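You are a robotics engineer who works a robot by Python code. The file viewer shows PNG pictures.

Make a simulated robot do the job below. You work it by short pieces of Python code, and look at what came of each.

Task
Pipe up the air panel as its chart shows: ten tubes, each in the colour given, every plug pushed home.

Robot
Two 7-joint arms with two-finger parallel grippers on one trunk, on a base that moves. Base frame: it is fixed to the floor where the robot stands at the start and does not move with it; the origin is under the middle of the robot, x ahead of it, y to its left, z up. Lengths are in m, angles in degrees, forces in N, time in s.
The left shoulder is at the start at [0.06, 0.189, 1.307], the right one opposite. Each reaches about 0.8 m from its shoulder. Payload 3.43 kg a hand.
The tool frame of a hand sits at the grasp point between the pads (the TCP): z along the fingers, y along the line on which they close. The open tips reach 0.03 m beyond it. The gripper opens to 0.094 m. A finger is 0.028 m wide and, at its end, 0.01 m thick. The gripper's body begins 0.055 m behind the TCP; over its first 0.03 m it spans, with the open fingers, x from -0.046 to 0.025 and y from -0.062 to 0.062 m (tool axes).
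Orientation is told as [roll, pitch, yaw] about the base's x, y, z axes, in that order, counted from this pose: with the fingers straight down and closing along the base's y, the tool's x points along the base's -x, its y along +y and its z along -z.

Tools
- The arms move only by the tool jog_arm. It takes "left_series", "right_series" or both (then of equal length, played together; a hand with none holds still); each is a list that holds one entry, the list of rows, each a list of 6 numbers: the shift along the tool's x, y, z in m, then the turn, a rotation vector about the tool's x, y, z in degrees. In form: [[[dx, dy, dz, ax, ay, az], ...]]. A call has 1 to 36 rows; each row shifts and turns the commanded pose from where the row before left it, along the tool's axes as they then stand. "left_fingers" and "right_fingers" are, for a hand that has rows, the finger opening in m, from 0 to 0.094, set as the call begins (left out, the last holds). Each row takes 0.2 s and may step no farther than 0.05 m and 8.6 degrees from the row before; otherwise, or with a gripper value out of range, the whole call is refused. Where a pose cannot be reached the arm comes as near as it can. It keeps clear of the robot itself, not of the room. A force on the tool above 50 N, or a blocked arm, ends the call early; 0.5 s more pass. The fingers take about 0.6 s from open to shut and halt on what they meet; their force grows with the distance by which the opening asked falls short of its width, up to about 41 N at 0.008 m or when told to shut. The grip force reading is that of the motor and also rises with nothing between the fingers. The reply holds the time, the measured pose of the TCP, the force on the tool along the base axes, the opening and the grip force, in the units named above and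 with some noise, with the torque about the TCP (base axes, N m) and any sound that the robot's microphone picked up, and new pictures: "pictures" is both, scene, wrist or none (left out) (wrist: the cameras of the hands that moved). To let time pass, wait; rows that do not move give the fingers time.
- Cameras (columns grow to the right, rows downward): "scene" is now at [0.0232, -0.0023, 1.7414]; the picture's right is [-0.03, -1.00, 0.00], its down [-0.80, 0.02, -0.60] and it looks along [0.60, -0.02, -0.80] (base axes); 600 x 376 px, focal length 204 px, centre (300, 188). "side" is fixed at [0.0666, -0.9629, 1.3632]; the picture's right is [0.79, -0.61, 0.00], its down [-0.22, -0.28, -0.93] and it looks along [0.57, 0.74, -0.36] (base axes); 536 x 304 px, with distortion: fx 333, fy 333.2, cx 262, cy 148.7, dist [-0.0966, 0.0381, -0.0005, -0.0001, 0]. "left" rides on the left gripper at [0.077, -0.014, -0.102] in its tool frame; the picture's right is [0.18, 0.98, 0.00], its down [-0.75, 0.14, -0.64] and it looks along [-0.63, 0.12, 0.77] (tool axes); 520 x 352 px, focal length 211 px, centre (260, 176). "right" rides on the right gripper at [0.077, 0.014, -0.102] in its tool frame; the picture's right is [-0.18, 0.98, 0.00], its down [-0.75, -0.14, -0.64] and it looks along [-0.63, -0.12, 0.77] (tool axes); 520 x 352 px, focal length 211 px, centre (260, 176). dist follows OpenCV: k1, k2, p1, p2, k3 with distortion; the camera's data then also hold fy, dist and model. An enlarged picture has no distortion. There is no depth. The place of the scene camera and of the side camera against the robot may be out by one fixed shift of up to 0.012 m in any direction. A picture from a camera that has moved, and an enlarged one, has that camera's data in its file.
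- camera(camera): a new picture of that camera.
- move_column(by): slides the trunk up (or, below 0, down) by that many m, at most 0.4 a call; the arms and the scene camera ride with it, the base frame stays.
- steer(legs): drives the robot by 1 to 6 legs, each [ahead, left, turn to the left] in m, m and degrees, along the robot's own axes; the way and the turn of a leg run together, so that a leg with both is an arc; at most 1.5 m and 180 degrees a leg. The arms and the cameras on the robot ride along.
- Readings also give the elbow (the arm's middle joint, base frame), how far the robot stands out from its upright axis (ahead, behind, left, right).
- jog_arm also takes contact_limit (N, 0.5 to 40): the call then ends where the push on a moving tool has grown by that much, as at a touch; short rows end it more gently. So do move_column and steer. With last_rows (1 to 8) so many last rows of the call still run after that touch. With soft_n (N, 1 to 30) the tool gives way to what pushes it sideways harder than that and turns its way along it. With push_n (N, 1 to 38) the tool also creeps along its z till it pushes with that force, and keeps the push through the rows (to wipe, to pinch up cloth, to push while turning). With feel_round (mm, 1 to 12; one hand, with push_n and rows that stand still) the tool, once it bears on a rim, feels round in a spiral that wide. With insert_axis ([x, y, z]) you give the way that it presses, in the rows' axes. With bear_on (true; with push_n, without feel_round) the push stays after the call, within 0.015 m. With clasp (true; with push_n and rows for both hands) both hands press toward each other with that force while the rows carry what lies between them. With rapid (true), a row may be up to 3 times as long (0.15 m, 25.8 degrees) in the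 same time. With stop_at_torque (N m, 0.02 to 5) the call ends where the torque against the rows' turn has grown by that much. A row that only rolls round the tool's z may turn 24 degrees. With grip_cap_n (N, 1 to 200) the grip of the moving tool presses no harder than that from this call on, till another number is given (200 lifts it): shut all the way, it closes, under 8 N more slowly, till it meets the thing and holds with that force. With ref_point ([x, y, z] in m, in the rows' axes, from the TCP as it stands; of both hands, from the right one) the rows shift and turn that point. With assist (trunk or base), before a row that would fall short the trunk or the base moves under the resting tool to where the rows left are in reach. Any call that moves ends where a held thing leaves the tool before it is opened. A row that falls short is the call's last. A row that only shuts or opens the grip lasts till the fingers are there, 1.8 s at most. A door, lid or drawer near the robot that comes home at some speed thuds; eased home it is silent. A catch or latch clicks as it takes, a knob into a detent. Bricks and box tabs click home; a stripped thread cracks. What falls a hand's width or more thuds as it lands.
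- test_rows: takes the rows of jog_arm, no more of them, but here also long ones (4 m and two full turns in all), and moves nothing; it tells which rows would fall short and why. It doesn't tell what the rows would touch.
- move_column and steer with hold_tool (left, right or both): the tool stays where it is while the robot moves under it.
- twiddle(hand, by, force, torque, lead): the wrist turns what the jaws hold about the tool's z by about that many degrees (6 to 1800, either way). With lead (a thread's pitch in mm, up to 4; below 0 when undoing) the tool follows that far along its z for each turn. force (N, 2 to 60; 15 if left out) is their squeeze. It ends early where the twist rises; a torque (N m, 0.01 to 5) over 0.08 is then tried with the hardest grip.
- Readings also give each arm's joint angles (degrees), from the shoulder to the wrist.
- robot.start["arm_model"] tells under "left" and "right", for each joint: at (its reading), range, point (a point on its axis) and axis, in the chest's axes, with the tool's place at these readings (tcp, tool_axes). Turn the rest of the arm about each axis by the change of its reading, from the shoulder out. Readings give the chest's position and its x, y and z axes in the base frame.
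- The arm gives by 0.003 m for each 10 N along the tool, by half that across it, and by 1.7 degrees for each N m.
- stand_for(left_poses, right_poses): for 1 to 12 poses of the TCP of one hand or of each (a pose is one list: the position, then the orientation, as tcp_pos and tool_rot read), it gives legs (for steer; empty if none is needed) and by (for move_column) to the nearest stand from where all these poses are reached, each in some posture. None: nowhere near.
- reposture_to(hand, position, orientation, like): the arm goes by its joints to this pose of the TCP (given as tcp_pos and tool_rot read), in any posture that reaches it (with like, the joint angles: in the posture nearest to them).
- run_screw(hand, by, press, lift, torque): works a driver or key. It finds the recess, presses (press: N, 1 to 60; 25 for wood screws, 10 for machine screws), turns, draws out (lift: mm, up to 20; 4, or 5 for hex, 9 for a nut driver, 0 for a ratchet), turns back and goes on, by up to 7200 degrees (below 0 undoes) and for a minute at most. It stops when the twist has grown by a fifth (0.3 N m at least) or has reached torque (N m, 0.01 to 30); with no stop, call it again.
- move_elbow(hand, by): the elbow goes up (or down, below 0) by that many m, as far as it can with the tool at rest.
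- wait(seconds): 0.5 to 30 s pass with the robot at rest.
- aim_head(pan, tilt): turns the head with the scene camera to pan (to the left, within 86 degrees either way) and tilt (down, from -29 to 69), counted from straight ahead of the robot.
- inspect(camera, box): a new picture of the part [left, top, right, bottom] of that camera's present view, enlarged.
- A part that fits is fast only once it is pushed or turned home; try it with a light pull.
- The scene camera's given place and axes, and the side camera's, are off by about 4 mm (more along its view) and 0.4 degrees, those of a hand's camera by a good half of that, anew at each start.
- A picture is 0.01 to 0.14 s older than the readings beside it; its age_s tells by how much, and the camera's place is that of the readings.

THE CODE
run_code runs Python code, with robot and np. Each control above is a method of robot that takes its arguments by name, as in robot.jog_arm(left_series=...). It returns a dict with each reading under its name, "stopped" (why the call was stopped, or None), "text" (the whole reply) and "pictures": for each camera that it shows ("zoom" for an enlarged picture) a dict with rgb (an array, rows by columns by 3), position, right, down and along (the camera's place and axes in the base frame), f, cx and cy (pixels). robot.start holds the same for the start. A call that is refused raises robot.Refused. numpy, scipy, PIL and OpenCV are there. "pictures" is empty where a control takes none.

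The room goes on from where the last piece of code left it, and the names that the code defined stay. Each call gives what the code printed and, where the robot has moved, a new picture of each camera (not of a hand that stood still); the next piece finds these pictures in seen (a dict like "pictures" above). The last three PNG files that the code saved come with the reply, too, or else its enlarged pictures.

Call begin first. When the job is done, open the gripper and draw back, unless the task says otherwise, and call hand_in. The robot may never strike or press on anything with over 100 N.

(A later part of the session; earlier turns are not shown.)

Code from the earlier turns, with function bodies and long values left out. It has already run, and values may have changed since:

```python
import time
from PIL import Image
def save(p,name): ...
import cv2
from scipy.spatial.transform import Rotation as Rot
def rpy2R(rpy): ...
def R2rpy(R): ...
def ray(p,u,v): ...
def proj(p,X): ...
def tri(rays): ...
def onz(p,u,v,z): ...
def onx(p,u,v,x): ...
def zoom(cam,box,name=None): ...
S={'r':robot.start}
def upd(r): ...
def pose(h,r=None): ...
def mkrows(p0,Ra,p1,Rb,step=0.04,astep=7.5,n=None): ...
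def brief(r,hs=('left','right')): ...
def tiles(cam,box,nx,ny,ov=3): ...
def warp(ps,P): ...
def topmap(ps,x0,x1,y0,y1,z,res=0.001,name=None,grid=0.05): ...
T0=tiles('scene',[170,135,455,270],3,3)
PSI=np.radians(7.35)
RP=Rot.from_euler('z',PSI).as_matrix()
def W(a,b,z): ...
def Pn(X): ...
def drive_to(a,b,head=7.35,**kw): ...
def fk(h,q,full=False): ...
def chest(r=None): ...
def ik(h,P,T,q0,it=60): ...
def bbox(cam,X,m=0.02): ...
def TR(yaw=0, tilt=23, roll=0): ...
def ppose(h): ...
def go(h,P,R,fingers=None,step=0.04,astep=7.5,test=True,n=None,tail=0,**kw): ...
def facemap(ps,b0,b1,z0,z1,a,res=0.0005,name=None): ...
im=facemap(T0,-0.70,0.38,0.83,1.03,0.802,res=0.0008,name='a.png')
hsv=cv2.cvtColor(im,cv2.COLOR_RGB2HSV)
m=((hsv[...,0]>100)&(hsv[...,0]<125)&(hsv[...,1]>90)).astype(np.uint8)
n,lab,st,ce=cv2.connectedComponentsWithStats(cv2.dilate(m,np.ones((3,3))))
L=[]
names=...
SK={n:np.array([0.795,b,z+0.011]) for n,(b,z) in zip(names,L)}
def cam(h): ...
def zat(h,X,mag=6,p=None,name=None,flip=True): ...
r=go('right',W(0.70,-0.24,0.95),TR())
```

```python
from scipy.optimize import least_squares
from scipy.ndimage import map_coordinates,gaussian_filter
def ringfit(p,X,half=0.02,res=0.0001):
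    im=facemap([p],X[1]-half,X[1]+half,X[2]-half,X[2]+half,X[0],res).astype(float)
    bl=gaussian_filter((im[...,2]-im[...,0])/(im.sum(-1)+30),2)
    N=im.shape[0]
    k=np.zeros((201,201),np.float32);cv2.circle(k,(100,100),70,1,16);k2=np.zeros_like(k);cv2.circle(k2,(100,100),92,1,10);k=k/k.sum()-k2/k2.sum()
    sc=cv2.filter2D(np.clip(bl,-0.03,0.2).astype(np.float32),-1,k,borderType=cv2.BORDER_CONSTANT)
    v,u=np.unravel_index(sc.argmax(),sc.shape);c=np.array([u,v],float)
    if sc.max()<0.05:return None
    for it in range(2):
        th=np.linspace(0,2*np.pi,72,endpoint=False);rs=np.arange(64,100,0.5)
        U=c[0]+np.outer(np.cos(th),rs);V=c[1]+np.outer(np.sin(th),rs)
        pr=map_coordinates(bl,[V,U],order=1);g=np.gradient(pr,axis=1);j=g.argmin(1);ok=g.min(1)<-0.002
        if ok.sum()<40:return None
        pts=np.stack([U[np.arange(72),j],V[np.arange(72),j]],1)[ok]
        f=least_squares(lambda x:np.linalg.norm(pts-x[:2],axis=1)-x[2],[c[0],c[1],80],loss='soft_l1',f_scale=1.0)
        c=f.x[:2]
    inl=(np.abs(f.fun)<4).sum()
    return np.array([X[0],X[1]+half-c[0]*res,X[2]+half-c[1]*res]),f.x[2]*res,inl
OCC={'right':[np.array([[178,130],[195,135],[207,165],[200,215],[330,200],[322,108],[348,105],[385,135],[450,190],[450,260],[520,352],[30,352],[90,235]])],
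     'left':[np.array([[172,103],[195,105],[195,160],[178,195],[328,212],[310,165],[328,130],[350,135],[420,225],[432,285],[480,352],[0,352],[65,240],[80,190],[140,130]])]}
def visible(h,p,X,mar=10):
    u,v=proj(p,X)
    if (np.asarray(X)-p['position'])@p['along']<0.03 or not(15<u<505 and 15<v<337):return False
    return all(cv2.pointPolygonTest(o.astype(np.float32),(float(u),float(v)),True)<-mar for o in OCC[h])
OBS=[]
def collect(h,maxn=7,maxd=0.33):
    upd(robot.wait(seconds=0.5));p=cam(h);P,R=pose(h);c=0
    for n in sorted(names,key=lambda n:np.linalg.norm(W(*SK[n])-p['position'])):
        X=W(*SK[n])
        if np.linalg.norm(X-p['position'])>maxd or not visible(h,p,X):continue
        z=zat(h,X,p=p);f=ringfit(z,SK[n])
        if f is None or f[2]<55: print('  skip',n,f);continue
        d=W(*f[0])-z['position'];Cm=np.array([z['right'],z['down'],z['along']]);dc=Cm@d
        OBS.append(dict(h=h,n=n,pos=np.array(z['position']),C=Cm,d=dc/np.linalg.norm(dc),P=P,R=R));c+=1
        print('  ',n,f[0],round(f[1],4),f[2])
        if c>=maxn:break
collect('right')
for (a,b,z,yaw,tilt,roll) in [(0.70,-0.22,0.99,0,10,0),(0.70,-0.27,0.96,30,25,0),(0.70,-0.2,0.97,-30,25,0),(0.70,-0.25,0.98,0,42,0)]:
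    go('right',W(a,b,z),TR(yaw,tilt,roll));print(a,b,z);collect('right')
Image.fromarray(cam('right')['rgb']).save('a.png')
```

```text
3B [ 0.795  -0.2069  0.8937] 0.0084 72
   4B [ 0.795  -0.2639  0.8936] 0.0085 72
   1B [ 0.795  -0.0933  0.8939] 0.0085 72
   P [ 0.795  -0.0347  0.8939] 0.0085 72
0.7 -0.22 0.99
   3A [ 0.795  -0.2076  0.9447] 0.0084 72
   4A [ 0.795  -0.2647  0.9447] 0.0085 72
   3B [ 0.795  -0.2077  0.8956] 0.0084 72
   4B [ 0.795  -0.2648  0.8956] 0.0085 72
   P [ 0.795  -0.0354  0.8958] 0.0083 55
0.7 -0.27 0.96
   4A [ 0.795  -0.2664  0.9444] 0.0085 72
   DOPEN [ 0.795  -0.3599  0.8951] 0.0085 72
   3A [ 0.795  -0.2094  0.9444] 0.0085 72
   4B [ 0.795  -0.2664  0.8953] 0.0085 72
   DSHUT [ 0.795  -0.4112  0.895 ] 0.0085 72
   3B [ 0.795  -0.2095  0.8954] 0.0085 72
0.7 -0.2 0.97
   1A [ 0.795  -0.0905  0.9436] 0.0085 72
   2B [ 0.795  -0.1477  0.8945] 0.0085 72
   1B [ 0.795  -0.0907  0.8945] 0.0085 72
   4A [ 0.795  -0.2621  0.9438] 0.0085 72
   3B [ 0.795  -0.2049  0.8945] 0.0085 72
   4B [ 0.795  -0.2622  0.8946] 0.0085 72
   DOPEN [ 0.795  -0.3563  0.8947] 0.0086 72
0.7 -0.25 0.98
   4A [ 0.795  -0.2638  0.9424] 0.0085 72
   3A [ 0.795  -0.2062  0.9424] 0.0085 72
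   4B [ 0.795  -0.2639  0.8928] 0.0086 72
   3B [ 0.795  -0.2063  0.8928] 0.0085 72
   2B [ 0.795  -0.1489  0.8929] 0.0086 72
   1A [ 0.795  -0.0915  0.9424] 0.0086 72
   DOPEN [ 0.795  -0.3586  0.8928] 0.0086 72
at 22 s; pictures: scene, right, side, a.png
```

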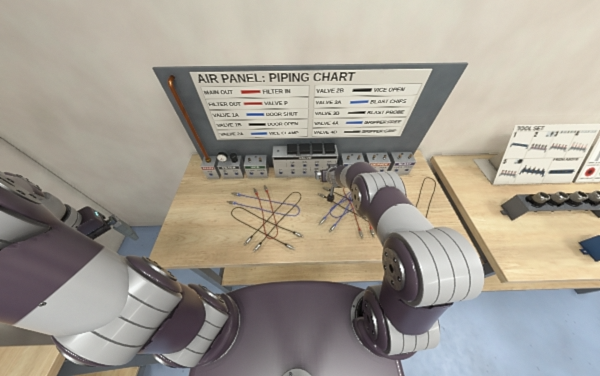

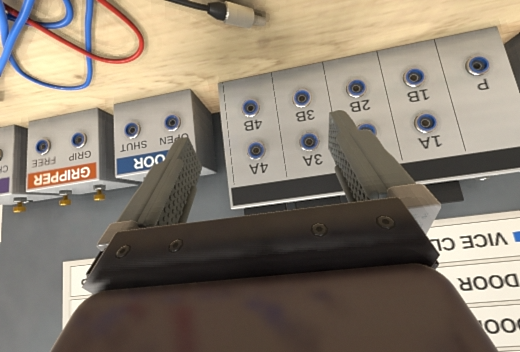

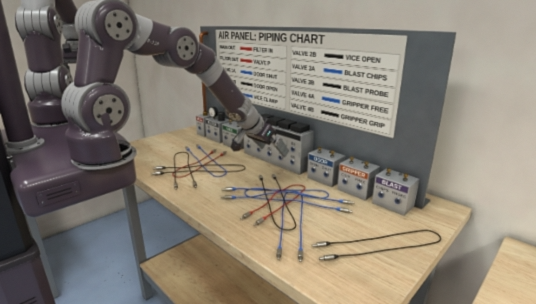

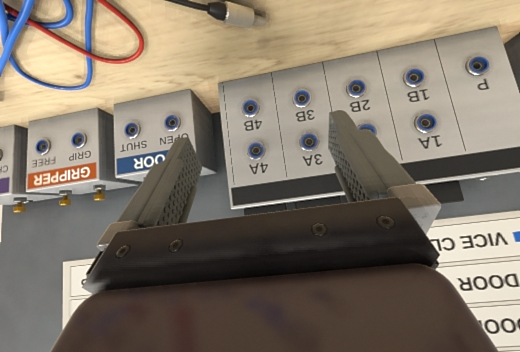

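```python
def tour(h,lst):
    for (a,b,z,yaw,tilt,roll) in lst:
        try: go(h,W(a,b,z),TR(yaw,tilt,roll))
        except RuntimeError as e: print('no',a,b,z,yaw,tilt,roll,str(e)[:300]);continue
        print(a,b,z,yaw,tilt,roll);collect(h)
tour('right',[(0.69,-0.25,0.99,0,25,25),(0.69,-0.30,0.99,0,25,-25),(0.69,-0.42,0.98,0,25,0),(0.69,-0.52,0.97,-15,28,0),(0.66,-0.58,0.99,-25,30,0),(0.60,-0.40,1.02,0,25,0)])
go('right',W(0.40,-0.55,1.08),TR(-20,15))
go('left',W(0.58,0.22,1.05),TR(0,20))
tour('left',[(0.69,0.25,0.97,5,25,0),(0.70,0.15,0.99,0,10,0),(0.70,0.10,0.96,30,25,0),(0.70,0.10,0.97,-30,25,0),(0.70,0.05,0.98,0,42,0),(0.69,0.03,0.99,0,25,25),(0.69,0.0,0.99,0,25,-25),(0.70,-0.1,0.95,0,23,0),(0.60,0.05,1.0,0,25,0)])
```

```text
0.69 -0.25 0.99 0 25 25
   4A [ 0.795  -0.2664  0.9424] 0.0085 72
   3A [ 0.795  -0.209   0.9425] 0.0085 72
   4B [ 0.795  -0.2665  0.8929] 0.0085 72
   3B [ 0.795  -0.2091  0.893 ] 0.0085 72
   2B [ 0.795  -0.152   0.8932] 0.0085 72
   1A [ 0.795  -0.0948  0.9426] 0.0085 72
   1B [ 0.795  -0.095   0.8934] 0.0085 72
no 0.69 -0.3 0.99 0 25 -25 right hand would fall short: row 4, 5, 6, 7 (row 4: joint 5 at its end (1 is at the shoulder); short by 0.006 m and 6.0 degrees; another posture of the arm reaches the last pose; with assist the robot looks for a place from which the rows are in reach)
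0.69 -0.42 0.98 0 25 0
   DSHUT [ 0.795  -0.4119  0.8924] 0.0086 72
   GGRIP [ 0.795  -0.4846  0.8922] 0.0086 72
   4B [ 0.795  -0.2659  0.8928] 0.0086 72
   3A [ 0.795  -0.2085  0.9425] 0.0086 72
0.69 -0.52 0.97 -15 28 0
   GFREE [ 0.795  -0.5366  0.8924] 0.0086 72
   DSHUT [ 0.795  -0.4125  0.8924] 0.0086 72
   DOPEN [ 0.795  -0.361   0.8925] 0.0086 72
   CHIPS [ 0.795  -0.6094  0.8924] 0.0086 72
0.66 -0.58 0.99 -25 30 0
   GGRIP [ 0.795  -0.4846  0.8921] 0.0086 72
   CHIPS [ 0.795  -0.6089  0.8921] 0.0086 72
   DSHUT [ 0.795  -0.4123  0.8921] 0.0086 72
   PROBE [ 0.795  -0.6608  0.8922] 0.0086 72
0.6 -0.4 1.02 0 25 0
0.69 0.25 0.97 5 25 0
   FIN [0.795  0.2396 0.8948] 0.0083 72
   VCLAMP [0.795  0.1177 0.8941] 0.0084 72
  skip MAIN (array([0.795 , 0.3114, 0.8952]), np.float64(0.00830273358753804), np.int64(51))
   VOPEN [0.795  0.0667 0.8938] 0.0084 72
0.7 0.15 0.99 0 10 0
   VCLAMP [0.795  0.1146 0.894 ] 0.0083 72
   FOUT [0.795  0.1854 0.8946] 0.0083 55
   P [ 0.795  -0.0281  0.8927] 0.0085 72
0.7 0.1 0.96 30 25 0
   P [ 0.795  -0.0293  0.8924] 0.0084 72
   VCLAMP [0.795  0.1126 0.8932] 0.0083 65
  skip FOUT (array([0.795 , 0.183 , 0.8936]), np.float64(0.008306473726550858), np.int64(47))
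  skip FIN (array([0.795 , 0.2331, 0.894 ]), np.float64(0.008263449524544917), np.int64(41))
0.7 0.1 0.97 -30 25 0
   FOUT [0.795  0.1852 0.8937] 0.0083 55
   VOPEN [0.795  0.064  0.8934] 0.0083 72
  skip FIN (array([0.795 , 0.2354, 0.8938]), np.float64(0.008310913875124538), np.int64(47))
0.7 0.05 0.98 0 42 0
   VOPEN [0.795  0.0627 0.8932] 0.0084 72
   P [ 0.795  -0.0291  0.8929] 0.0084 72
   1A [ 0.795  -0.088   0.9415] 0.0084 72
   VCLAMP [0.795  0.1133 0.8934] 0.0083 72
   1B [ 0.795  -0.0878  0.8927] 0.0084 72
   2A [ 0.795  -0.1449  0.9414] 0.0085 72
  skip FOUT (array([0.795 , 0.1844, 0.8936]), np.float64(0.00830170813509939), np.int64(51))
   2B [ 0.795  -0.1447  0.8925] 0.0085 72
0.69 0.03 0.99 0 25 25
   2A [ 0.795  -0.1452  0.9431] 0.0084 72
   VOPEN [0.795  0.0605 0.8957] 0.0083 71
   2B [ 0.795  -0.145   0.8947] 0.0084 72
  skip VCLAMP (array([0.795 , 0.1106, 0.8959]), np.float64(0.00823631659671496), np.int64(53))
no 0.69 0.0 0.99 0 25 -25 left hand would fall short: row 5, 6, 7 (row 5: joint 5 at its end (1 is at the shoulder); short by 0.004 m and 7.0 degrees; another posture of the arm reaches the last pose; with assist the robot looks for a place from which the rows are in reach)
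0.7 -0.1 0.95 0 23 0
   2B [ 0.795  -0.1488  0.8933] 0.0083 72
   1B [ 0.795  -0.0923  0.8936] 0.0083 72
   4A [ 0.795  -0.2626  0.9416] 0.0085 72
   4B [ 0.795  -0.2624  0.8927] 0.0084 72
0.6 0.05 1.0 0 25 0
at 52 s; pictures: scene, right, left, side, 201_zoom.png, 202_zoom.png, 203_zoom.png
```

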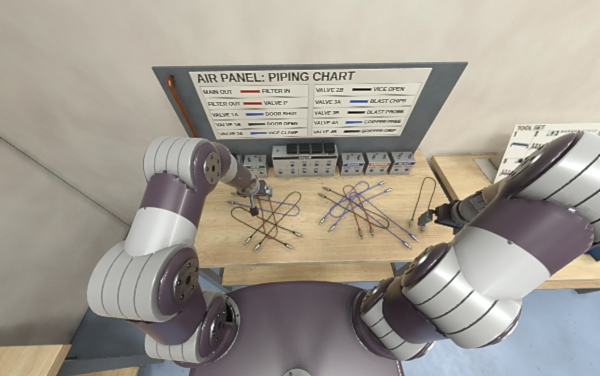

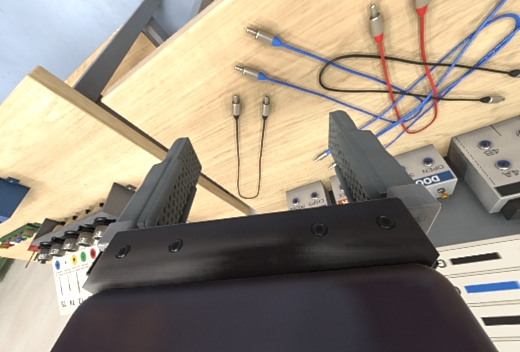

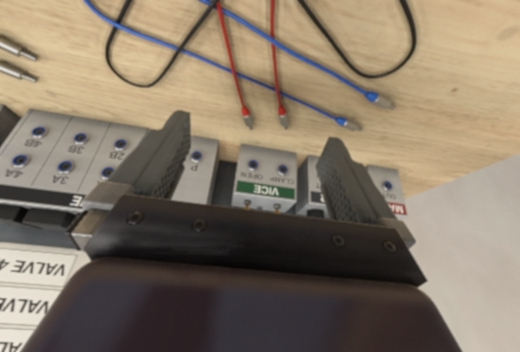

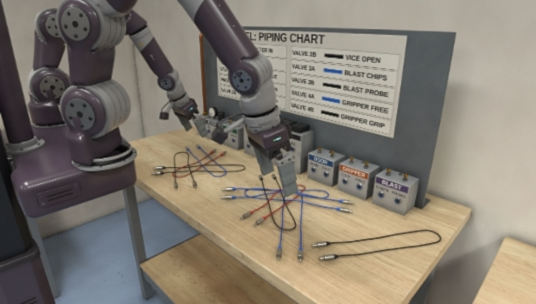

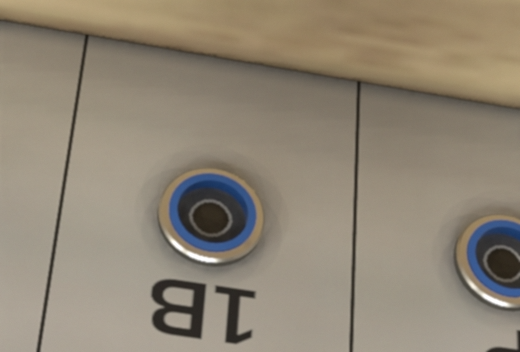

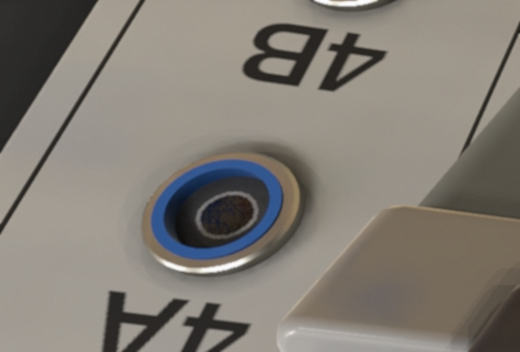

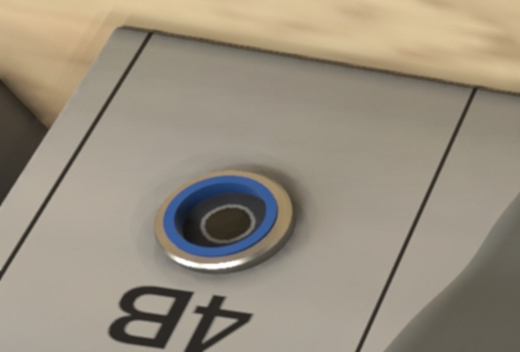

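```python
bn=['MAIN','FIN','FOUT','VCLAMP','VOPEN','P','1','2','3','4','DOPEN','DSHUT','GGRIP','GFREE','CHIPS','PROBE']
def bi(n): return bn.index(n[0] if n[0] in '1234' else n)
def sockets(x):
    out={}
    for n in names:
        b=x[4+bi(n)];out[n]=np.array([x[0]+x[1]*b,b,x[3] if n in('1A','2A','3A','4A') else x[2]])
    return out
def resid(x,obs,prior=True):
    sk=sockets(x);rs=[]
    for o in obs:
        k=20+(6 if o['h']=='left' else 0);dt=x[k:k+3];dr=x[k+3:k+6]
        pos=o['pos']+o['C'].T@dt;C=cv2.Rodrigues(dr)[0].T@o['C']
        v=C@(W(*sk[o['n']])-pos);rs.append((v-o['d']*(v@o['d']))*1000)
    rs=np.concatenate(rs)
    if prior: rs=np.r_[rs,x[20:23]/0.003*0.3,x[26:29]/0.003*0.3,x[23:26]/0.005*0.3,x[29:32]/0.005*0.3,(x[4:20]-b0)*3]
    return rs
b0=np.array([SK[n if n in SK else n+'B'][1] for n in bn])
x0=np.r_[0.795,0,0.893,0.943,b0,np.zeros(12)]
f=least_squares(resid,x0,args=(OBS,),x_scale=0.001);print(f.x[:4],f.x[4:20],np.diff(f.x[4:20]));print(f.x[20:26],f.x[26:])
e=resid(f.x,OBS,False).reshape(-1,3);print('rms',np.sqrt((e**2).sum(1).mean()))
last=None
for o,ee in zip(OBS,e):
    key=tuple(o['P'])
    if key!=last: print();print(o['h'],Pn(o['P']),R2rpy(RP.T@o['R']).round(0),end=' ')
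    last=key;print(o['n'],Pn(o['C'].T@ee).round(1),end=' ')
```

```text
[0.7995 0.0035 0.8896 0.9398] [ 0.3267  0.2403  0.1873  0.115   0.0631 -0.0309 -0.0905 -0.1482 -0.2064 -0.2644 -0.359  -0.4114 -0.4843 -0.5365 -0.6092 -0.6609] [-0.0864 -0.053  -0.0723 -0.0518 -0.094  -0.0596 -0.0577 -0.0581 -0.058  -0.0947 -0.0524 -0.0729 -0.0522 -0.0726 -0.0517]
[-0.0004 -0.0024  0.0025 -0.0014  0.0036  0.0033] [ 0.0001 -0.0005 -0.0006  0.0012  0.0019 -0.0006]
rms 0.7515480103337813

right [ 0.7006 -0.2388  0.95  ] [ -0. -23.   0.] 3B [ 0.1 -0.2  0.1] 4B [ 0.1 -0.6  0.3] 1B [-0.2  0.2 -0.1] P [-0.2  0.  -0.2] 
right [ 0.7013 -0.2193  0.9902] [  0. -10.  -0.] 3A [0.2 0.8 0.2] 4A [0.3 0.7 0.2] 3B [-0.   0.7 -0. ] 4B [ 0.1  0.6 -0.1] P [-0.3  0.2 -0. ] 
right [ 0.6994 -0.2712  0.9615] [ -0. -25.  30.] 4A [-0.3  0.3 -0.5] DOPEN [-0.3  0.1 -0.5] 3A [-0.4  0.3 -0.6] 4B [-0.5  0.1 -0.7] DSHUT [-0.4 -0.5 -0.3] 3B [-0.6  0.1 -0.8] 
right [ 0.6979 -0.1988  0.9701] [  0. -25. -30.] 1A [ 0.  -0.3 -0.1] 2B [-0.3 -0.1 -0.3] 1B [-0.2 -0.3 -0.3] 4A [-0.3 -0.3 -0.1] 3B [-0.4 -0.3 -0.3] 4B [-0.5 -0.3 -0.3] DOPEN [-0.6 -0.2 -0.5] 
right [ 0.7007 -0.2511  0.9796] [  0. -42.  -0.] 4A [-0.1 -0.9  0.1] 3A [ 0.1 -0.9 -0.1] 4B [-0.2 -1.  -0.2] 3B [-0.  -1.  -0.3] 2B [ 0.1 -0.7 -0.4] 1A [ 0.4 -0.8 -0.3] DOPEN [-0.4 -0.7  0. ] 
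right [ 0.6904 -0.2512  0.991 ] [ 27. -22. -11.] 4A [0.4 0.4 0.8] 3A [0.2 0.4 0.6] 4B [0.3 0.3 0.5] 3B [0.2 0.4 0.4] 2B [-0.1  0.6  0.3] 1A [-0.1  0.4  0.4] 1B [-0.2  0.4  0.1] 
right [ 0.6892 -0.4192  0.9776] [  0. -25.  -0.] DSHUT [ 0.5 -0.2  0.7] GGRIP [ 0.6 -0.2  0.9] 4B [ 0.4 -0.4  0.3] 3A [ 0.5 -0.4  0.1] 
right [ 0.6904 -0.5183  0.9737] [ -0. -28. -15.] GFREE [0.2 0.  0.3] DSHUT [0.1 0.4 0.3] DOPEN [-0.1  0.7  0.4] CHIPS [0.2 0.1 0.3] 
right [ 0.6603 -0.5818  0.9863] [  0. -30. -25.] GGRIP [0.2 0.2 0.3] CHIPS [ 0.1 -0.1  0.2] DSHUT [0.1 0.3 0.4] PROBE [ 0.1 -0.   0.2] 
left [0.6868 0.2484 0.9722] [  0. -25.   5.] FIN [-0.3  0.  -0.5] VCLAMP [-0.2 -0.1 -0.3] VOPEN [-0.1  0.1 -0.3] 
left [0.7011 0.15   0.9895] [ -0. -10.   1.] VCLAMP [0.8 0.6 0.8] FOUT [ 0.7 -0.   0.7] P [1.2 0.2 1. ] 
left [0.6996 0.1001 0.9598] [ -0. -25.  30.] P [0.5 0.1 0.7] VCLAMP [0.3 0.1 0.5] 
left [0.7009 0.1013 0.9694] [ -0. -25. -30.] FOUT [0.2 0.  0.3] VOPEN [0.3 0.4 0.2] 
left [0.6992 0.0501 0.981 ] [  0. -42.  -0.] VOPEN [ 0.  -0.5 -0.1] P [-0.1 -0.5  0. ] 1A [-0.  -0.2  0.2] VCLAMP [ 0.1 -0.6 -0.2] 1B [-0.1 -0.2  0.1] 2A [ 0.  -0.   0.2] 2B [-0.1 -0.1  0. ] 
left [0.69   0.0292 0.9884] [ 27. -23. -12.] 2A [-0.6 -0.3 -0.9] VOPEN [-0.9  0.  -1.4] 2B [-1.  -0.3 -1.2] 
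left [ 0.7009 -0.1004  0.9502] [  0. -23.   0.] 2B [-0.1  1.  -0.4] 1B [-0.3  0.8 -0.4] 4A [ 0.4  0.6 -0.1] 4B [ 0.2  0.6 -0.3]
at 52 s; pictures: none, as the robot has not moved
```

```python
CAL={'right':f.x[20:26].copy(),'left':f.x[26:32].copy()}
SK=sockets(f.x);SK['MAIN'][1]=0.2395+0.0728;SK['FIN'][1]=0.2395
def fix(p,h):
    if p.get('fixed') or h not in CAL:return p
    p=dict(p);C=np.array([p['right'],p['down'],p['along']]);c=CAL[h]
    p['position']=np.array(p['position'])+C.T@c[:3];C=cv2.Rodrigues(c[3:])[0].T@C
    p['right'],p['down'],p['along']=C;p['fixed']=True;return p
go('left',W(0.42,0.35,1.10),TR(20,15))
go('right',W(0.45,-0.28,0.91),TR(0,23),fingers=0.014)
r=go('right',W(0.45,-0.28,0.865),TR(0,23),step=0.002,contact_limit=2.0);print(r['text'])
z=zat('side',pose('right')[0],name='a.png')
```

```text
STOPPED: stopped in row 15 (right hand): the force on the tool changed by as much as was asked; the commanded pose now lies on the row's line, as far along as the tool got
clock: 60.4
left_tcp_pos: [0.374, 0.4047, 1.0979]
left_tool_rot: [0.1, -14.7, 27.2]
left_wrist_force: [-0.1, -0.5, -0.1]
left_moment: [0.0, -0.03, -0.01]
left_finger_gap: 0.0941
left_grip_force: 0.2
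left_joint angles: [48.6, 26.2, -13.8, 132.2, 17.8, 23.2, -44.2]
left_elbow: [0.223, 0.226, 1.4976]
right_tcp_pos: [0.4844, -0.2183, 0.8835]
right_tool_rot: [0.3, -22.9, 7.3]
right_wrist_force: [0.3, -0.5, 1.2]
right_moment: [-0.03, 0.02, -0.01]
right_finger_gap: 0.0137
right_grip_force: 0.1
right_joint angles: [-1.4, 2.1, 84.1, 91.5, 0.5, -20.6, 0.7]
right_elbow: [0.3588, -0.2401, 1.343]
right joints allow a turn about the tool's z of: [170.0, -170.0]
trunk travel left (down, up): [-0.779, 0.211]
robot x, y, heading: [0.1104, -0.0812, 7.2]
stands out: [0.378, 0.258, 0.514, 0.266]
chest position: [0.1115, -0.08, 1.2065]
chest axes: [[0.9922, 0.1246, -0.0011], [-0.1246, 0.9922, -0.0008], [0.001, 0.0009, 1.0]]
head pan, tilt: [-1.5, 52.9]
stopped in row 15 (right hand): the force on the tool changed by as much as was asked; the commanded pose now lies on the row's line, as far along as the tool got
at 60 s; pictures: scene, right, left, side, a.png
```

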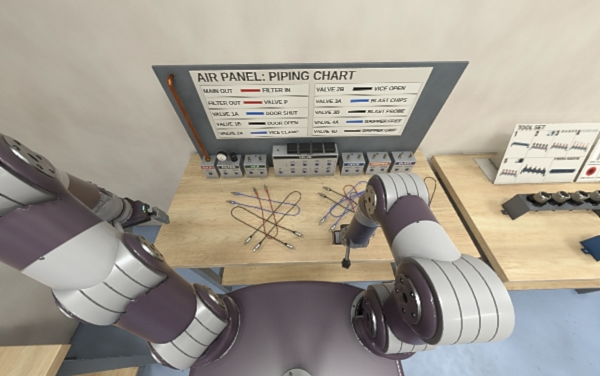

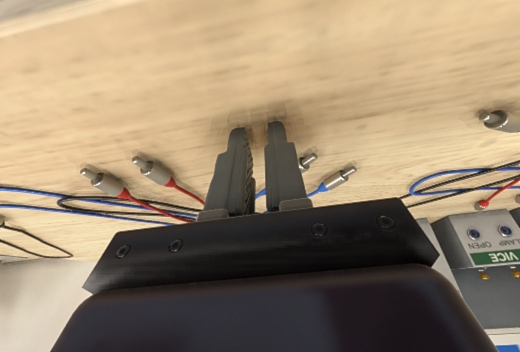

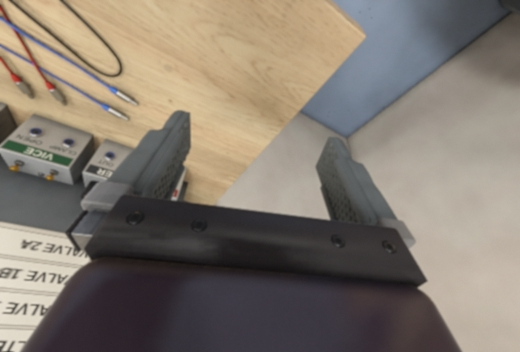

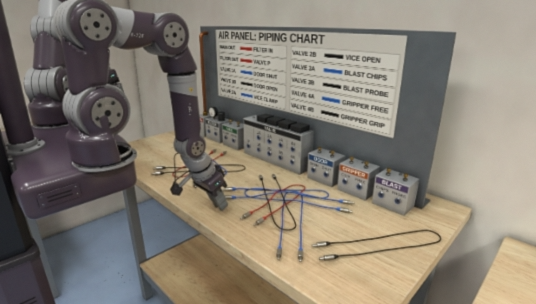

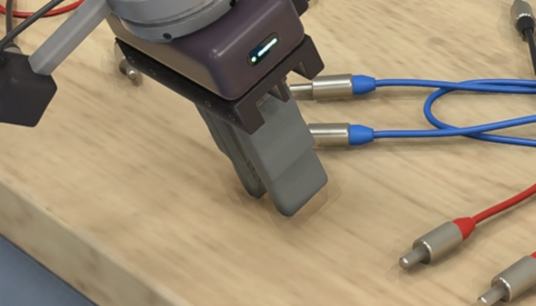

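```python
def jog(h,d,fingers=None,n=None,tail=0,step=0.04,rv=None,**kw):
    # d: shift in the base frame, from the commanded pose
    p,R=pose(h);d=np.asarray(d,float)
    Rb=R if rv is None else Rot.from_rotvec(np.asarray(rv),degrees=True).as_matrix()@R
    rows=mkrows(p,R,p+d,Rb,step,7.5,n)+[[0.]*6]*tail
    a={h+'_series':[rows]}
    if fingers is not None:a[h+'_fingers']=float(fingers)
    r=upd(robot.jog_arm(**a,**kw))
    if r['stopped']:print('STOPPED:',r['stopped'][:110])
    return r
def st(h,tag=''):
    r=S['r'];p,o=ppose(h);print(tag,h,p,o.round(1),'F',Pn(r[h+'_wrist_force']).round(1),'gap',r[h+'_finger_gap'],'gf',r[h+'_grip_force'],[l for l in r['text'].split('\n') if 'sound' in l or 'click' in l or 'heard' in l])
for i in range(3):
    jog('right',[0,0,-0.0006],tail=3);st('right')
jog('right',[0,0,0.02])
go('right',W(0.45,-0.28,0.895),TR(0,0))
go('right',W(0.45,-0.28,0.87),TR(0,0),step=0.001,contact_limit=2.0);st('right')
for i in range(3):
    jog('right',[0,0,-0.0006],tail=3);st('right')
z=zat('side',pose('right')[0],name='a.png')
jog('right',[0,0,0.08]);st('right')
```

```text
right [ 0.4522 -0.2786  0.8835] [  0.3 -22.8  -0.1] F [-0.3  1.3  1.8] gap 0.0137 gf 0.0 []
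 right [ 0.4523 -0.2786  0.8835] [  0.3 -22.9  -0.1] F [-1.8  1.5  4.3] gap 0.0137 gf 0.1 []
 right [ 0.4523 -0.2786  0.8835] [  0.3 -22.9  -0.1] F [-1.5  0.4  4.5] gap 0.0137 gf 0.1 []
STOPPED: stopped in row 16 (right hand): the force on the tool changed by as much as was asked; the commanded pose now lies on the row's line, as far along as the tool got
 right [ 0.4491 -0.2789  0.8808] [0.1 0.1 0.1] F [ 0.4 -0.9 -0.2] gap 0.0138 gf 0.0 []
 right [ 0.4491 -0.2791  0.8805] [0.1 0.  0.1] F [0.3 0.6 0.6] gap 0.0137 gf 0.0 []
 right [ 0.4491 -0.2791  0.8805] [0.  0.  0.1] F [-0.1  0.3  4.6] gap 0.0137 gf 0.0 []
 right [ 0.4491 -0.2791  0.8805] [0.  0.  0.1] F [-0.7 -0.   7.5] gap 0.0137 gf 0.1 []
 right [ 0.4495 -0.2796  0.9573] [0.1 0.1 0.1] F [ 0.6  0.3 -0.6] gap 0.0138 gf 0.1 []
at 73 s; pictures: scene, right, side, a.png
```

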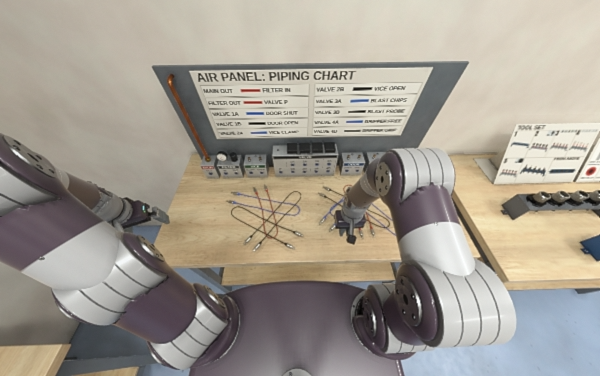

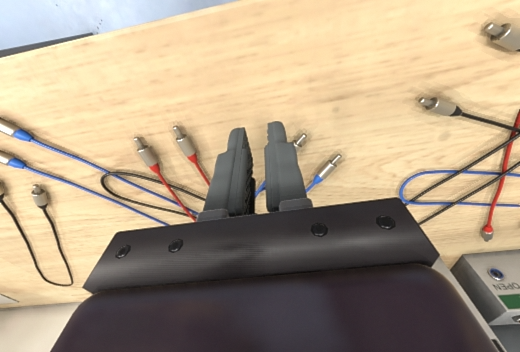

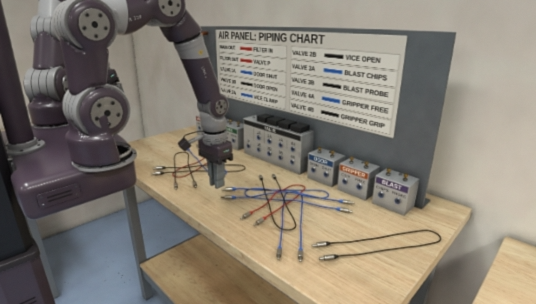

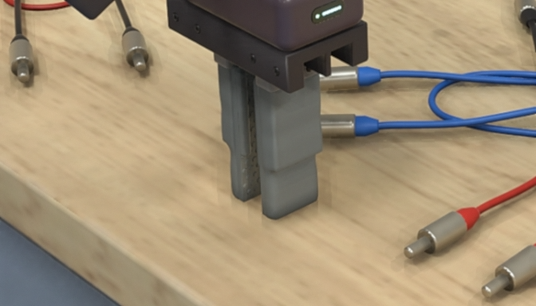

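```python
ZT=0.850
def pmap(ps,ac,bc,ha,hb,z,res,name=None,grid=None):
    As=ac+ha-np.arange(int(round(2*ha/res)))*res;Bs=bc+hb-np.arange(int(round(2*hb/res)))*res
    A,B=np.meshgrid(As,Bs,indexing='ij')
    im=warp(ps,np.stack([A,B,np.full_like(A,z)],-1)@RP.T)
    if grid:
        for a in np.arange(np.ceil((ac-ha)/grid)*grid,ac+ha,grid):
            v=int(round((ac+ha-a)/res));cv2.line(im,(0,v),(12,v),(255,255,0),1);cv2.putText(im,'%.2f'%a,(14,v+4),0,0.4,(0,0,0),1)
        for b in np.arange(np.ceil((bc-hb)/grid)*grid,bc+hb,grid):
            u=int(round((bc+hb-b)/res));cv2.line(im,(u,0),(u,12),(255,255,0),1);cv2.putText(im,'%.2f'%b,(u-14,24),0,0.4,(255,255,0),1)
    if name:Image.fromarray(im).save(name)
    return im
go('right',W(0.55,-0.35,0.96),TR(0,0),fingers=0.06);st('right')
X=np.array([0.520,-0.299,0.857]);print(Pn(X))
z=fix(zat('right',X,mag=3,name='a.png'),'right')
print(Pn(z['position']))
c=Pn(X);im=pmap([z],c[0],c[1],0.04,0.04,0.857,0.0001,'b.png',0.01)
```

```text
right [ 0.5486 -0.3505  0.9623] [0.3 0.2 0.1] F [0.4 0.3 0.2] gap 0.0595 gf 0.1 []
[ 0.4775 -0.3631  0.857 ]
[ 0.4726 -0.3375  1.062 ]
at 74 s; pictures: scene, right, side, a.png, b.png
```

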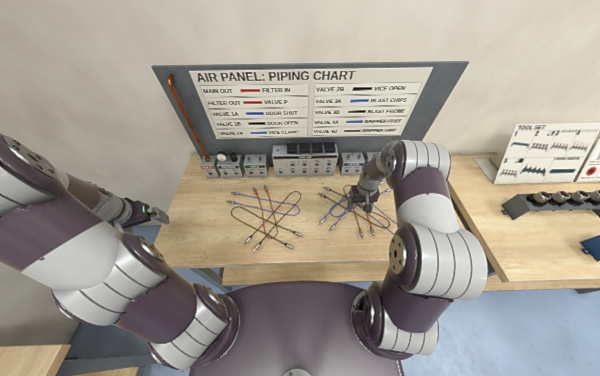

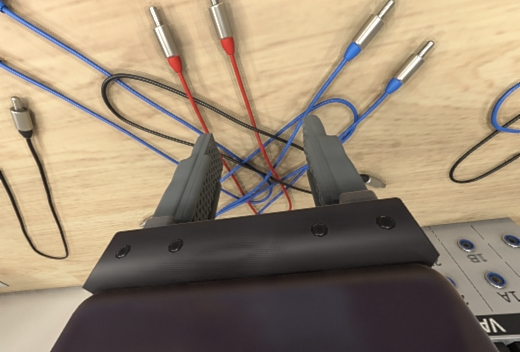

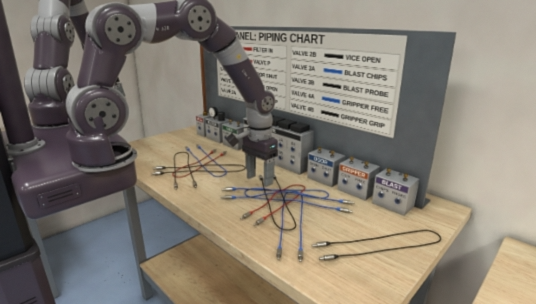

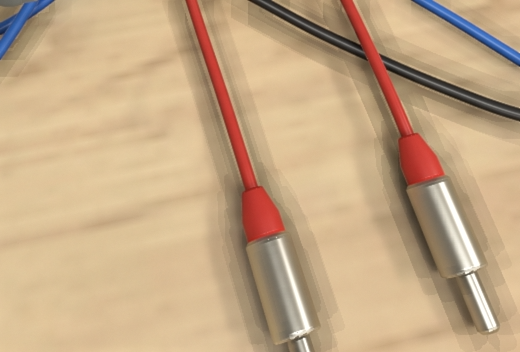

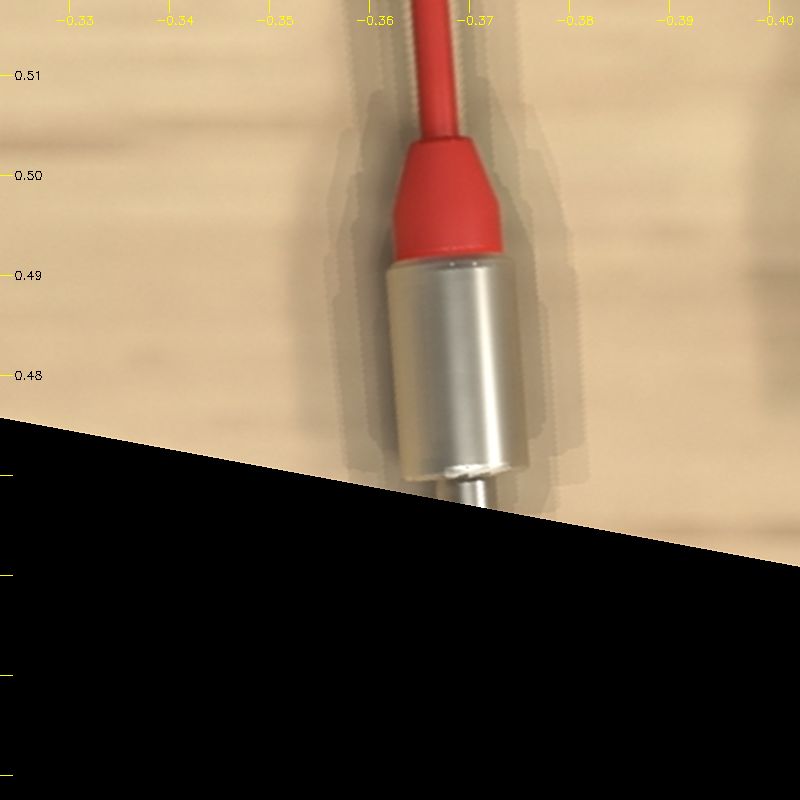

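```python
PS=np.array([-0.034,-0.027,-0.02201,-0.022,0.0,0.00001,0.0132,0.014]);PRR=np.array([0.003,0.0055,0.0055,0.0065,0.0065,0.0029,0.0029,0.0021])
def axis(yaw,pitch=0):
    y,p=np.radians([yaw,pitch]);return RP@np.array([np.cos(y)*np.cos(p),np.sin(y)*np.cos(p),np.sin(p)])
def plug_edges(c,d,campos,hand=None):
    # points (s,ang,r) in the plug's frame and their tangents, visible from campos
    e1=np.cross([0,0,1.],d);e1/=np.linalg.norm(e1);e2=np.cross(d,e1);B=np.stack([d,e1,e2],1)
    v=B.T@(campos-c);ph=np.arctan2(v[2],v[1]);rho=np.hypot(v[1],v[2]);P=[];T=[]
    for s0,s1,r0,r1,n in [(0.001,0.013,0.0029,0.0029,14),(-0.0215,-0.0005,0.0065,0.0065,22),(-0.027,-0.0225,0.0055,0.0055,6),(-0.0338,-0.027,0.003,0.0055,9)]:
        k=(r1-r0)/(s1-s0)
        for s in np.linspace(s0,s1,n):
            rr=r0+k*(s-s0);ca=(rr+k*(v[0]-s))/rho
            if abs(ca)>=1:continue
            for sg in(1,-1):
                a=ph+sg*np.arccos(ca);P.append([s,rr*np.cos(a),rr*np.sin(a)]);T.append([1,k*np.cos(a),k*np.sin(a)])
    for s,rr,n in [(0.0136,0.0026,16),(0,0.0064,36),(-0.022,0.0064,24),(-0.0221,0.0055,36),(-0.034,0.003,12)]:
        for a in np.linspace(0,2*np.pi,n,endpoint=False):
            P.append([s,rr*np.cos(a),rr*np.sin(a)]);T.append([0,-np.sin(a),np.cos(a)])
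    P=np.array(P);T=np.array(T);D=v-P;D/=np.linalg.norm(D,axis=1)[:,None]
    Q=P[:,None]+D[:,None]*np.arange(0.001,0.045,0.0005)[None,:,None]
    ins=np.hypot(Q[...,1],Q[...,2])<np.interp(Q[...,0],PS,PRR,left=0,right=0)-0.00025
    ok=~ins.any(1)
    if hand is not None:
        Ph,Rh,gap=hand;Qt=((P[:,None]+D[:,None]*np.arange(0.0,0.08,0.001)[None,:,None])@B.T+c-Ph)@Rh
        occ=(np.abs(Qt[...,0])<0.0145)&(Qt[...,2]<0.0305)&(np.abs(Qt[...,1])>gap/2-0.0005)&(np.abs(Qt[...,1])<gap/2+0.011+np.clip(0.01-Qt[...,2],0,1)*0.3)
        ok&=~occ.any(1)
    return P[ok],T[ok]
def frame(d):
    e1=np.cross([0,0,1.],d);e1/=np.linalg.norm(e1);return np.stack([d,e1,np.cross(d,e1)],1)
def grads(p,sig):
    lab=cv2.cvtColor(np.ascontiguousarray(p['rgb']).astype(np.uint8),cv2.COLOR_RGB2LAB).astype(np.float32)*np.array([0.6,1.5,1.5],np.float32)
    g=cv2.GaussianBlur(lab,(0,0),sig);return cv2.Sobel(g,-1,1,0)/8*sig*2.5,cv2.Sobel(g,-1,0,1)/8*sig*2.5
def escore(p,G,X,T,cap=14):
    # X,T: (m,n,3)
    uv=proj(p,X);t=proj(p,X+T*1e-4)-uv;t/=np.linalg.norm(t,axis=-1,keepdims=True)+1e-12
    u=(uv[...,0]-0.5).astype(np.float32);v=(uv[...,1]-0.5).astype(np.float32)
    gx=cv2.remap(G[0],u,v,cv2.INTER_LINEAR);gy=cv2.remap(G[1],u,v,cv2.INTER_LINEAR)
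    gn=np.linalg.norm(-gx*t[...,1:]+gy*t[...,:1],axis=-1);gt=np.linalg.norm(gx*t[...,:1]+gy*t[...,1:],axis=-1)
    return np.tanh(np.clip(gn-0.7*gt,0,None)/cap).mean(-1)
def draw(p,c,d,hand=None,col=(0,255,0),im=None):
    im=np.ascontiguousarray(p['rgb']).astype(np.uint8).copy() if im is None else im
    P,T=plug_edges(c,d,np.array(p['position']),hand)
    for u,v in proj(p,P@frame(d).T+c): cv2.circle(im,(int(u),int(v)),1,col,-1)
    return im
from scipy.optimize import minimize
def fit_table(p,a,b,yaw,z=0.8567,rng=0.012,yr=15,hand=None):
    # returns the panel coords of the body's front centre, and yaw
    c=W(a,b,z);ppm=p['f']/np.linalg.norm(c-p['position'])/1000
    P,T=plug_edges(c,axis(yaw),np.array(p['position']),hand);G=grads(p,max(1,0.5*ppm));C=[]
    g=np.arange(-rng,rng+1e-6,0.0007);off=np.stack(np.meshgrid(g,g,[0.]),-1).reshape(-1,3)
    for y in np.arange(yaw-yr,yaw+yr+0.1,2.5):
        B=frame(axis(y));X=(P@B.T+c)[None]+off[:,None];s=escore(p,G,X,np.broadcast_to(T@B.T,X.shape));k=s.argmax();C.append((s[k],c+off[k],y))
    C.sort(key=lambda t:-t[0]);G=grads(p,max(0.8,0.22*ppm));best=None
    for s,c1,y in C[:3]:
        P,T=plug_edges(c1,axis(y),np.array(p['position']),hand)
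        def fn(x):
            B=frame(axis(y+x[2]*3));return -escore(p,G,(P@B.T+c1+np.array([x[0],x[1],0])*0.001)[None],(T@B.T)[None])[0]
        o=minimize(fn,[0,0,0],method='Nelder-Mead',options=dict(initial_simplex=np.vstack([np.zeros(3),np.eye(3)*0.5]),xatol=0.02,fatol=1e-4))
        if best is None or o.fun<best[0]:best=(o.fun,c1+np.array([o.x[0],o.x[1],0])*0.001,y+o.x[2]*3)
    return Pn(best[1]),best[2],-best[0]
ims=[]
for g in [(0.470,-0.370,-177),(0.475,-0.418,-177),(0.535,-0.205,141)]:
    z=fix(zat('right',W(g[0]+0.01,g[1],0.857),mag=4),'right');t0=time.time()
    c,y,s=fit_table(z,*g);print(c,y,s,time.time()-t0);ims.append(draw(z,W(*c),axis(y)))
Image.fromarray(np.hstack(ims)).save('a.png')
```

```text
[ 0.4698 -0.3696  0.8567] -175.98338751398038 0.5032241589354821 0.9125320911407471
[ 0.4742 -0.4172  0.8567] -178.59575299675856 0.6279651972026974 0.823042631149292
[ 0.5355 -0.2082  0.8567] 141.56133691830476 0.6301601071946572 0.7863883972167969
at 74 s; pictures: a.png
```

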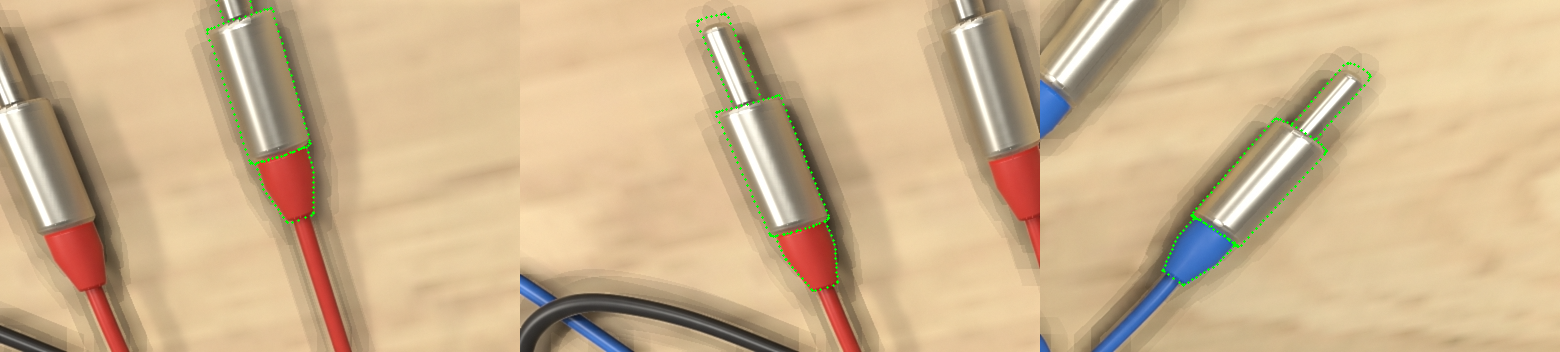

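```python
PS=np.array([-0.034,-0.027,-0.02201,-0.022,0.0,0.00001,0.0122,0.013])
import inspect as _i
def plug_edges(c,d,campos,hand=None):
    B=frame(d)
    v=B.T@(campos-c);ph=np.arctan2(v[2],v[1]);rho=np.hypot(v[1],v[2]);P=[];T=[]
    for s0,s1,r0,r1,n in [(0.001,0.012,0.0029,0.0029,14),(-0.0215,-0.0005,0.0065,0.0065,22),(-0.027,-0.0225,0.0055,0.0055,6),(-0.0338,-0.027,0.003,0.0055,9)]:
        k=(r1-r0)/(s1-s0)
        for s in np.linspace(s0,s1,n):
            rr=r0+k*(s-s0);ca=(rr+k*(v[0]-s))/rho
            if abs(ca)>=1:continue
            for sg in(1,-1):
                a=ph+sg*np.arccos(ca);P.append([s,rr*np.cos(a),rr*np.sin(a)]);T.append([1,k*np.cos(a),k*np.sin(a)])
    for s,rr,n in [(0.0126,0.0026,16),(0,0.0064,36),(-0.022,0.0064,24),(-0.0221,0.0055,36),(-0.034,0.003,12)]:
        for a in np.linspace(0,2*np.pi,n,endpoint=False):
            P.append([s,rr*np.cos(a),rr*np.sin(a)]);T.append([0,-np.sin(a),np.cos(a)])
    P=np.array(P);T=np.array(T);D=v-P;D/=np.linalg.norm(D,axis=1)[:,None]
    Q=P[:,None]+D[:,None]*np.arange(0.001,0.045,0.0005)[None,:,None]
    ins=np.hypot(Q[...,1],Q[...,2])<np.interp(Q[...,0],PS,PRR,left=0,right=0)-0.00025
    ok=~ins.any(1)
    if hand is not None:
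        Ph,Rh,gap=hand;Qt=((P[:,None]+D[:,None]*np.arange(0.0,0.08,0.001)[None,:,None])@B.T+c-Ph)@Rh
        occ=(np.abs(Qt[...,0])<0.0145)&(Qt[...,2]<0.0305)&(np.abs(Qt[...,1])>gap/2-0.0005)&(np.abs(Qt[...,1])<gap/2+0.011+np.clip(0.01-Qt[...,2],0,1)*0.3)
        ok&=~occ.any(1)
    return P[ok],T[ok]
TILT=20.
def gpose(c,yaw,tilt=TILT,back=0.0015):
    t=np.radians(tilt);fw=0.014*np.cos(t)+0.03*np.sin(t)+back;dn=0.03*np.cos(t)+0.014*np.sin(t)
    P=W(c[0],c[1],0)-axis(yaw)*fw;P[2]=0.8504+dn
    return P,TR(yaw,tilt)
def flip(im): return np.ascontiguousarray(im[::-1,::-1])
def look(h,c,yaw,mag=3.5,rng=0.012,yr=15,z=0.8567):
    p=fix(zat(h,W(c[0],c[1],z)-axis(yaw)*0.012,mag=mag),h)
    c,y,s=fit_table(p,c[0],c[1],yaw,z=z,rng=rng,yr=yr);print('plug',c,round(y,1),'score',round(s,2))
    return c,y,s,flip(draw(p,W(*c),axis(y)))
go('right',W(0.45,-0.50,1.05),TR(-10,15))
c=Pn([0.692,0.191,0.857])+np.array([0.004,-0.004,0]);yaw=21
P,R=gpose(c,yaw);go('left',P+[0,0,0.05],R,fingers=0.034);st('left')
c,yaw,s,im=look('left',c,yaw);Image.fromarray(im).save('a.png')
```

```text
left [0.6923 0.0855 0.9315] [  0.1 -20.   21.2] F [-0.   0.5  0.2] gap 0.0338 gf 0.0 []
plug [0.7234 0.0959 0.8567] 25.3 score 0.58
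at 79 s; pictures: scene, right, left, side, a.png
```

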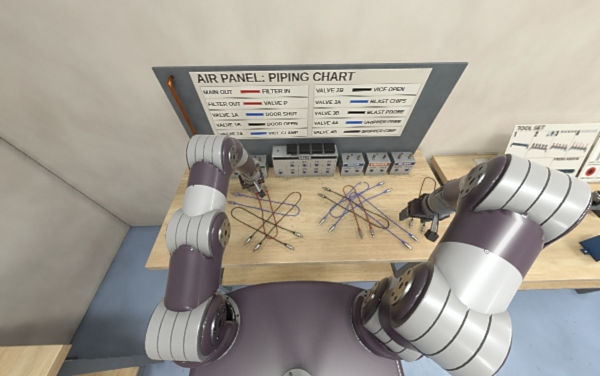

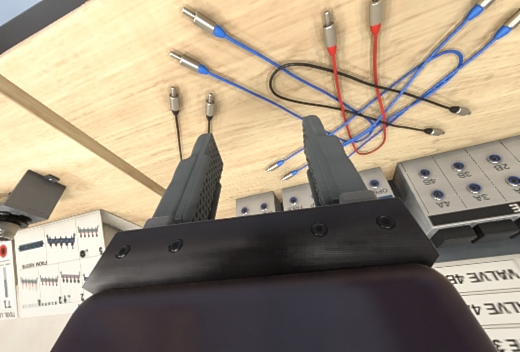

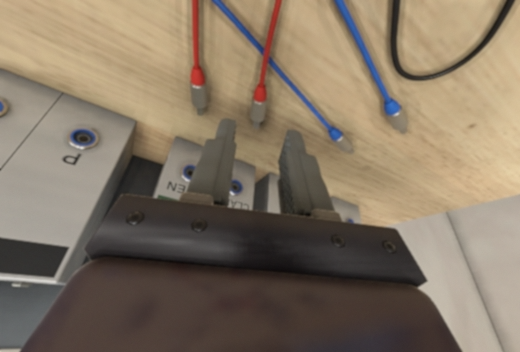

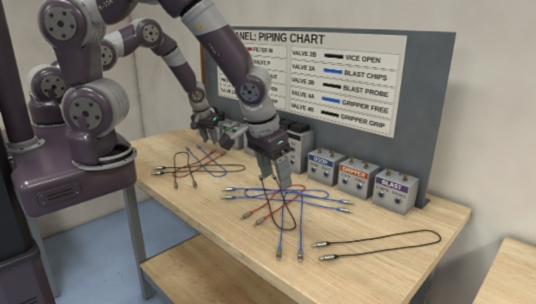

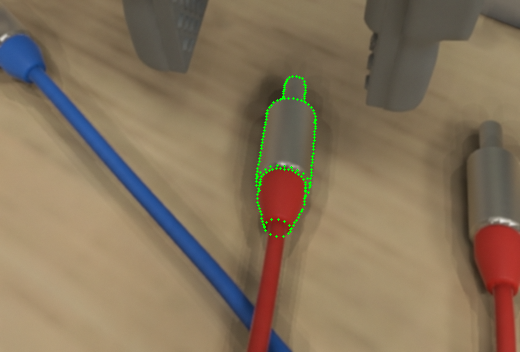

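```python
def goto(h,P,R,tol=0.0006,it=3,**kw):
    go(h,P,R,**kw);kw.pop('fingers',None)
    for i in range(it):
        p,Rm=pose(h)
        if np.linalg.norm(p-P)<tol and np.degrees(Rot.from_matrix(Rm.T@R).magnitude())<0.4:break
        if S['r']['stopped']:break
        go(h,P,R,test=False,tail=1)
def lowest(h):
    p,R=pose(h);return min((p+R@np.array([sx*0.014,0,0.03]))[2] for sx in(1,-1))
def touchdown(h):
    r=jog(h,[0,0,-0.016],step=0.001,contact_limit=2.0);st(h,'touch');return lowest(h)
P,R=gpose(c,yaw);goto('left',P+[0,0,0.01],R);st('left')
c,yaw,s,im1=look('left',c,yaw,rng=0.004,yr=5)
P,R=gpose(c,yaw);goto('left',P+[0,0,0.008],R)
zl=touchdown('left');print(zl)
c2,yaw2,s,im2=look('left',c,yaw,rng=0.004,yr=5,z=zl+0.0063)
print(Pn(gpose(c2,yaw2)[0]-pose('left')[0]))
Image.fromarray(np.hstack([im1,im2])).save('a.png')
z=zat('side',W(*c),name='b.png')
```

```text
left [0.7001 0.0861 0.8924] [  0.3 -20.1  25.2] F [-0.9  0.  -0.4] gap 0.0338 gf 0.0 []
plug [0.7207 0.0944 0.8567] 25.4 score 0.7
STOPPED: stopped in row 12 (left hand): the force on the tool changed by as much as was asked; the commanded pose now l
touch left [0.6997 0.0861 0.8828] [  0.1 -20.1  24.9] F [-0.2  0.4  0.3] gap 0.0338 gf 0.1 []
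0.8498159796226195
plug [0.7236 0.0956 0.8561] 25.3 score 0.71
[ 0.0015 -0.0011  0.0006]
at 87 s; pictures: scene, left, side, a.png, b.png
```

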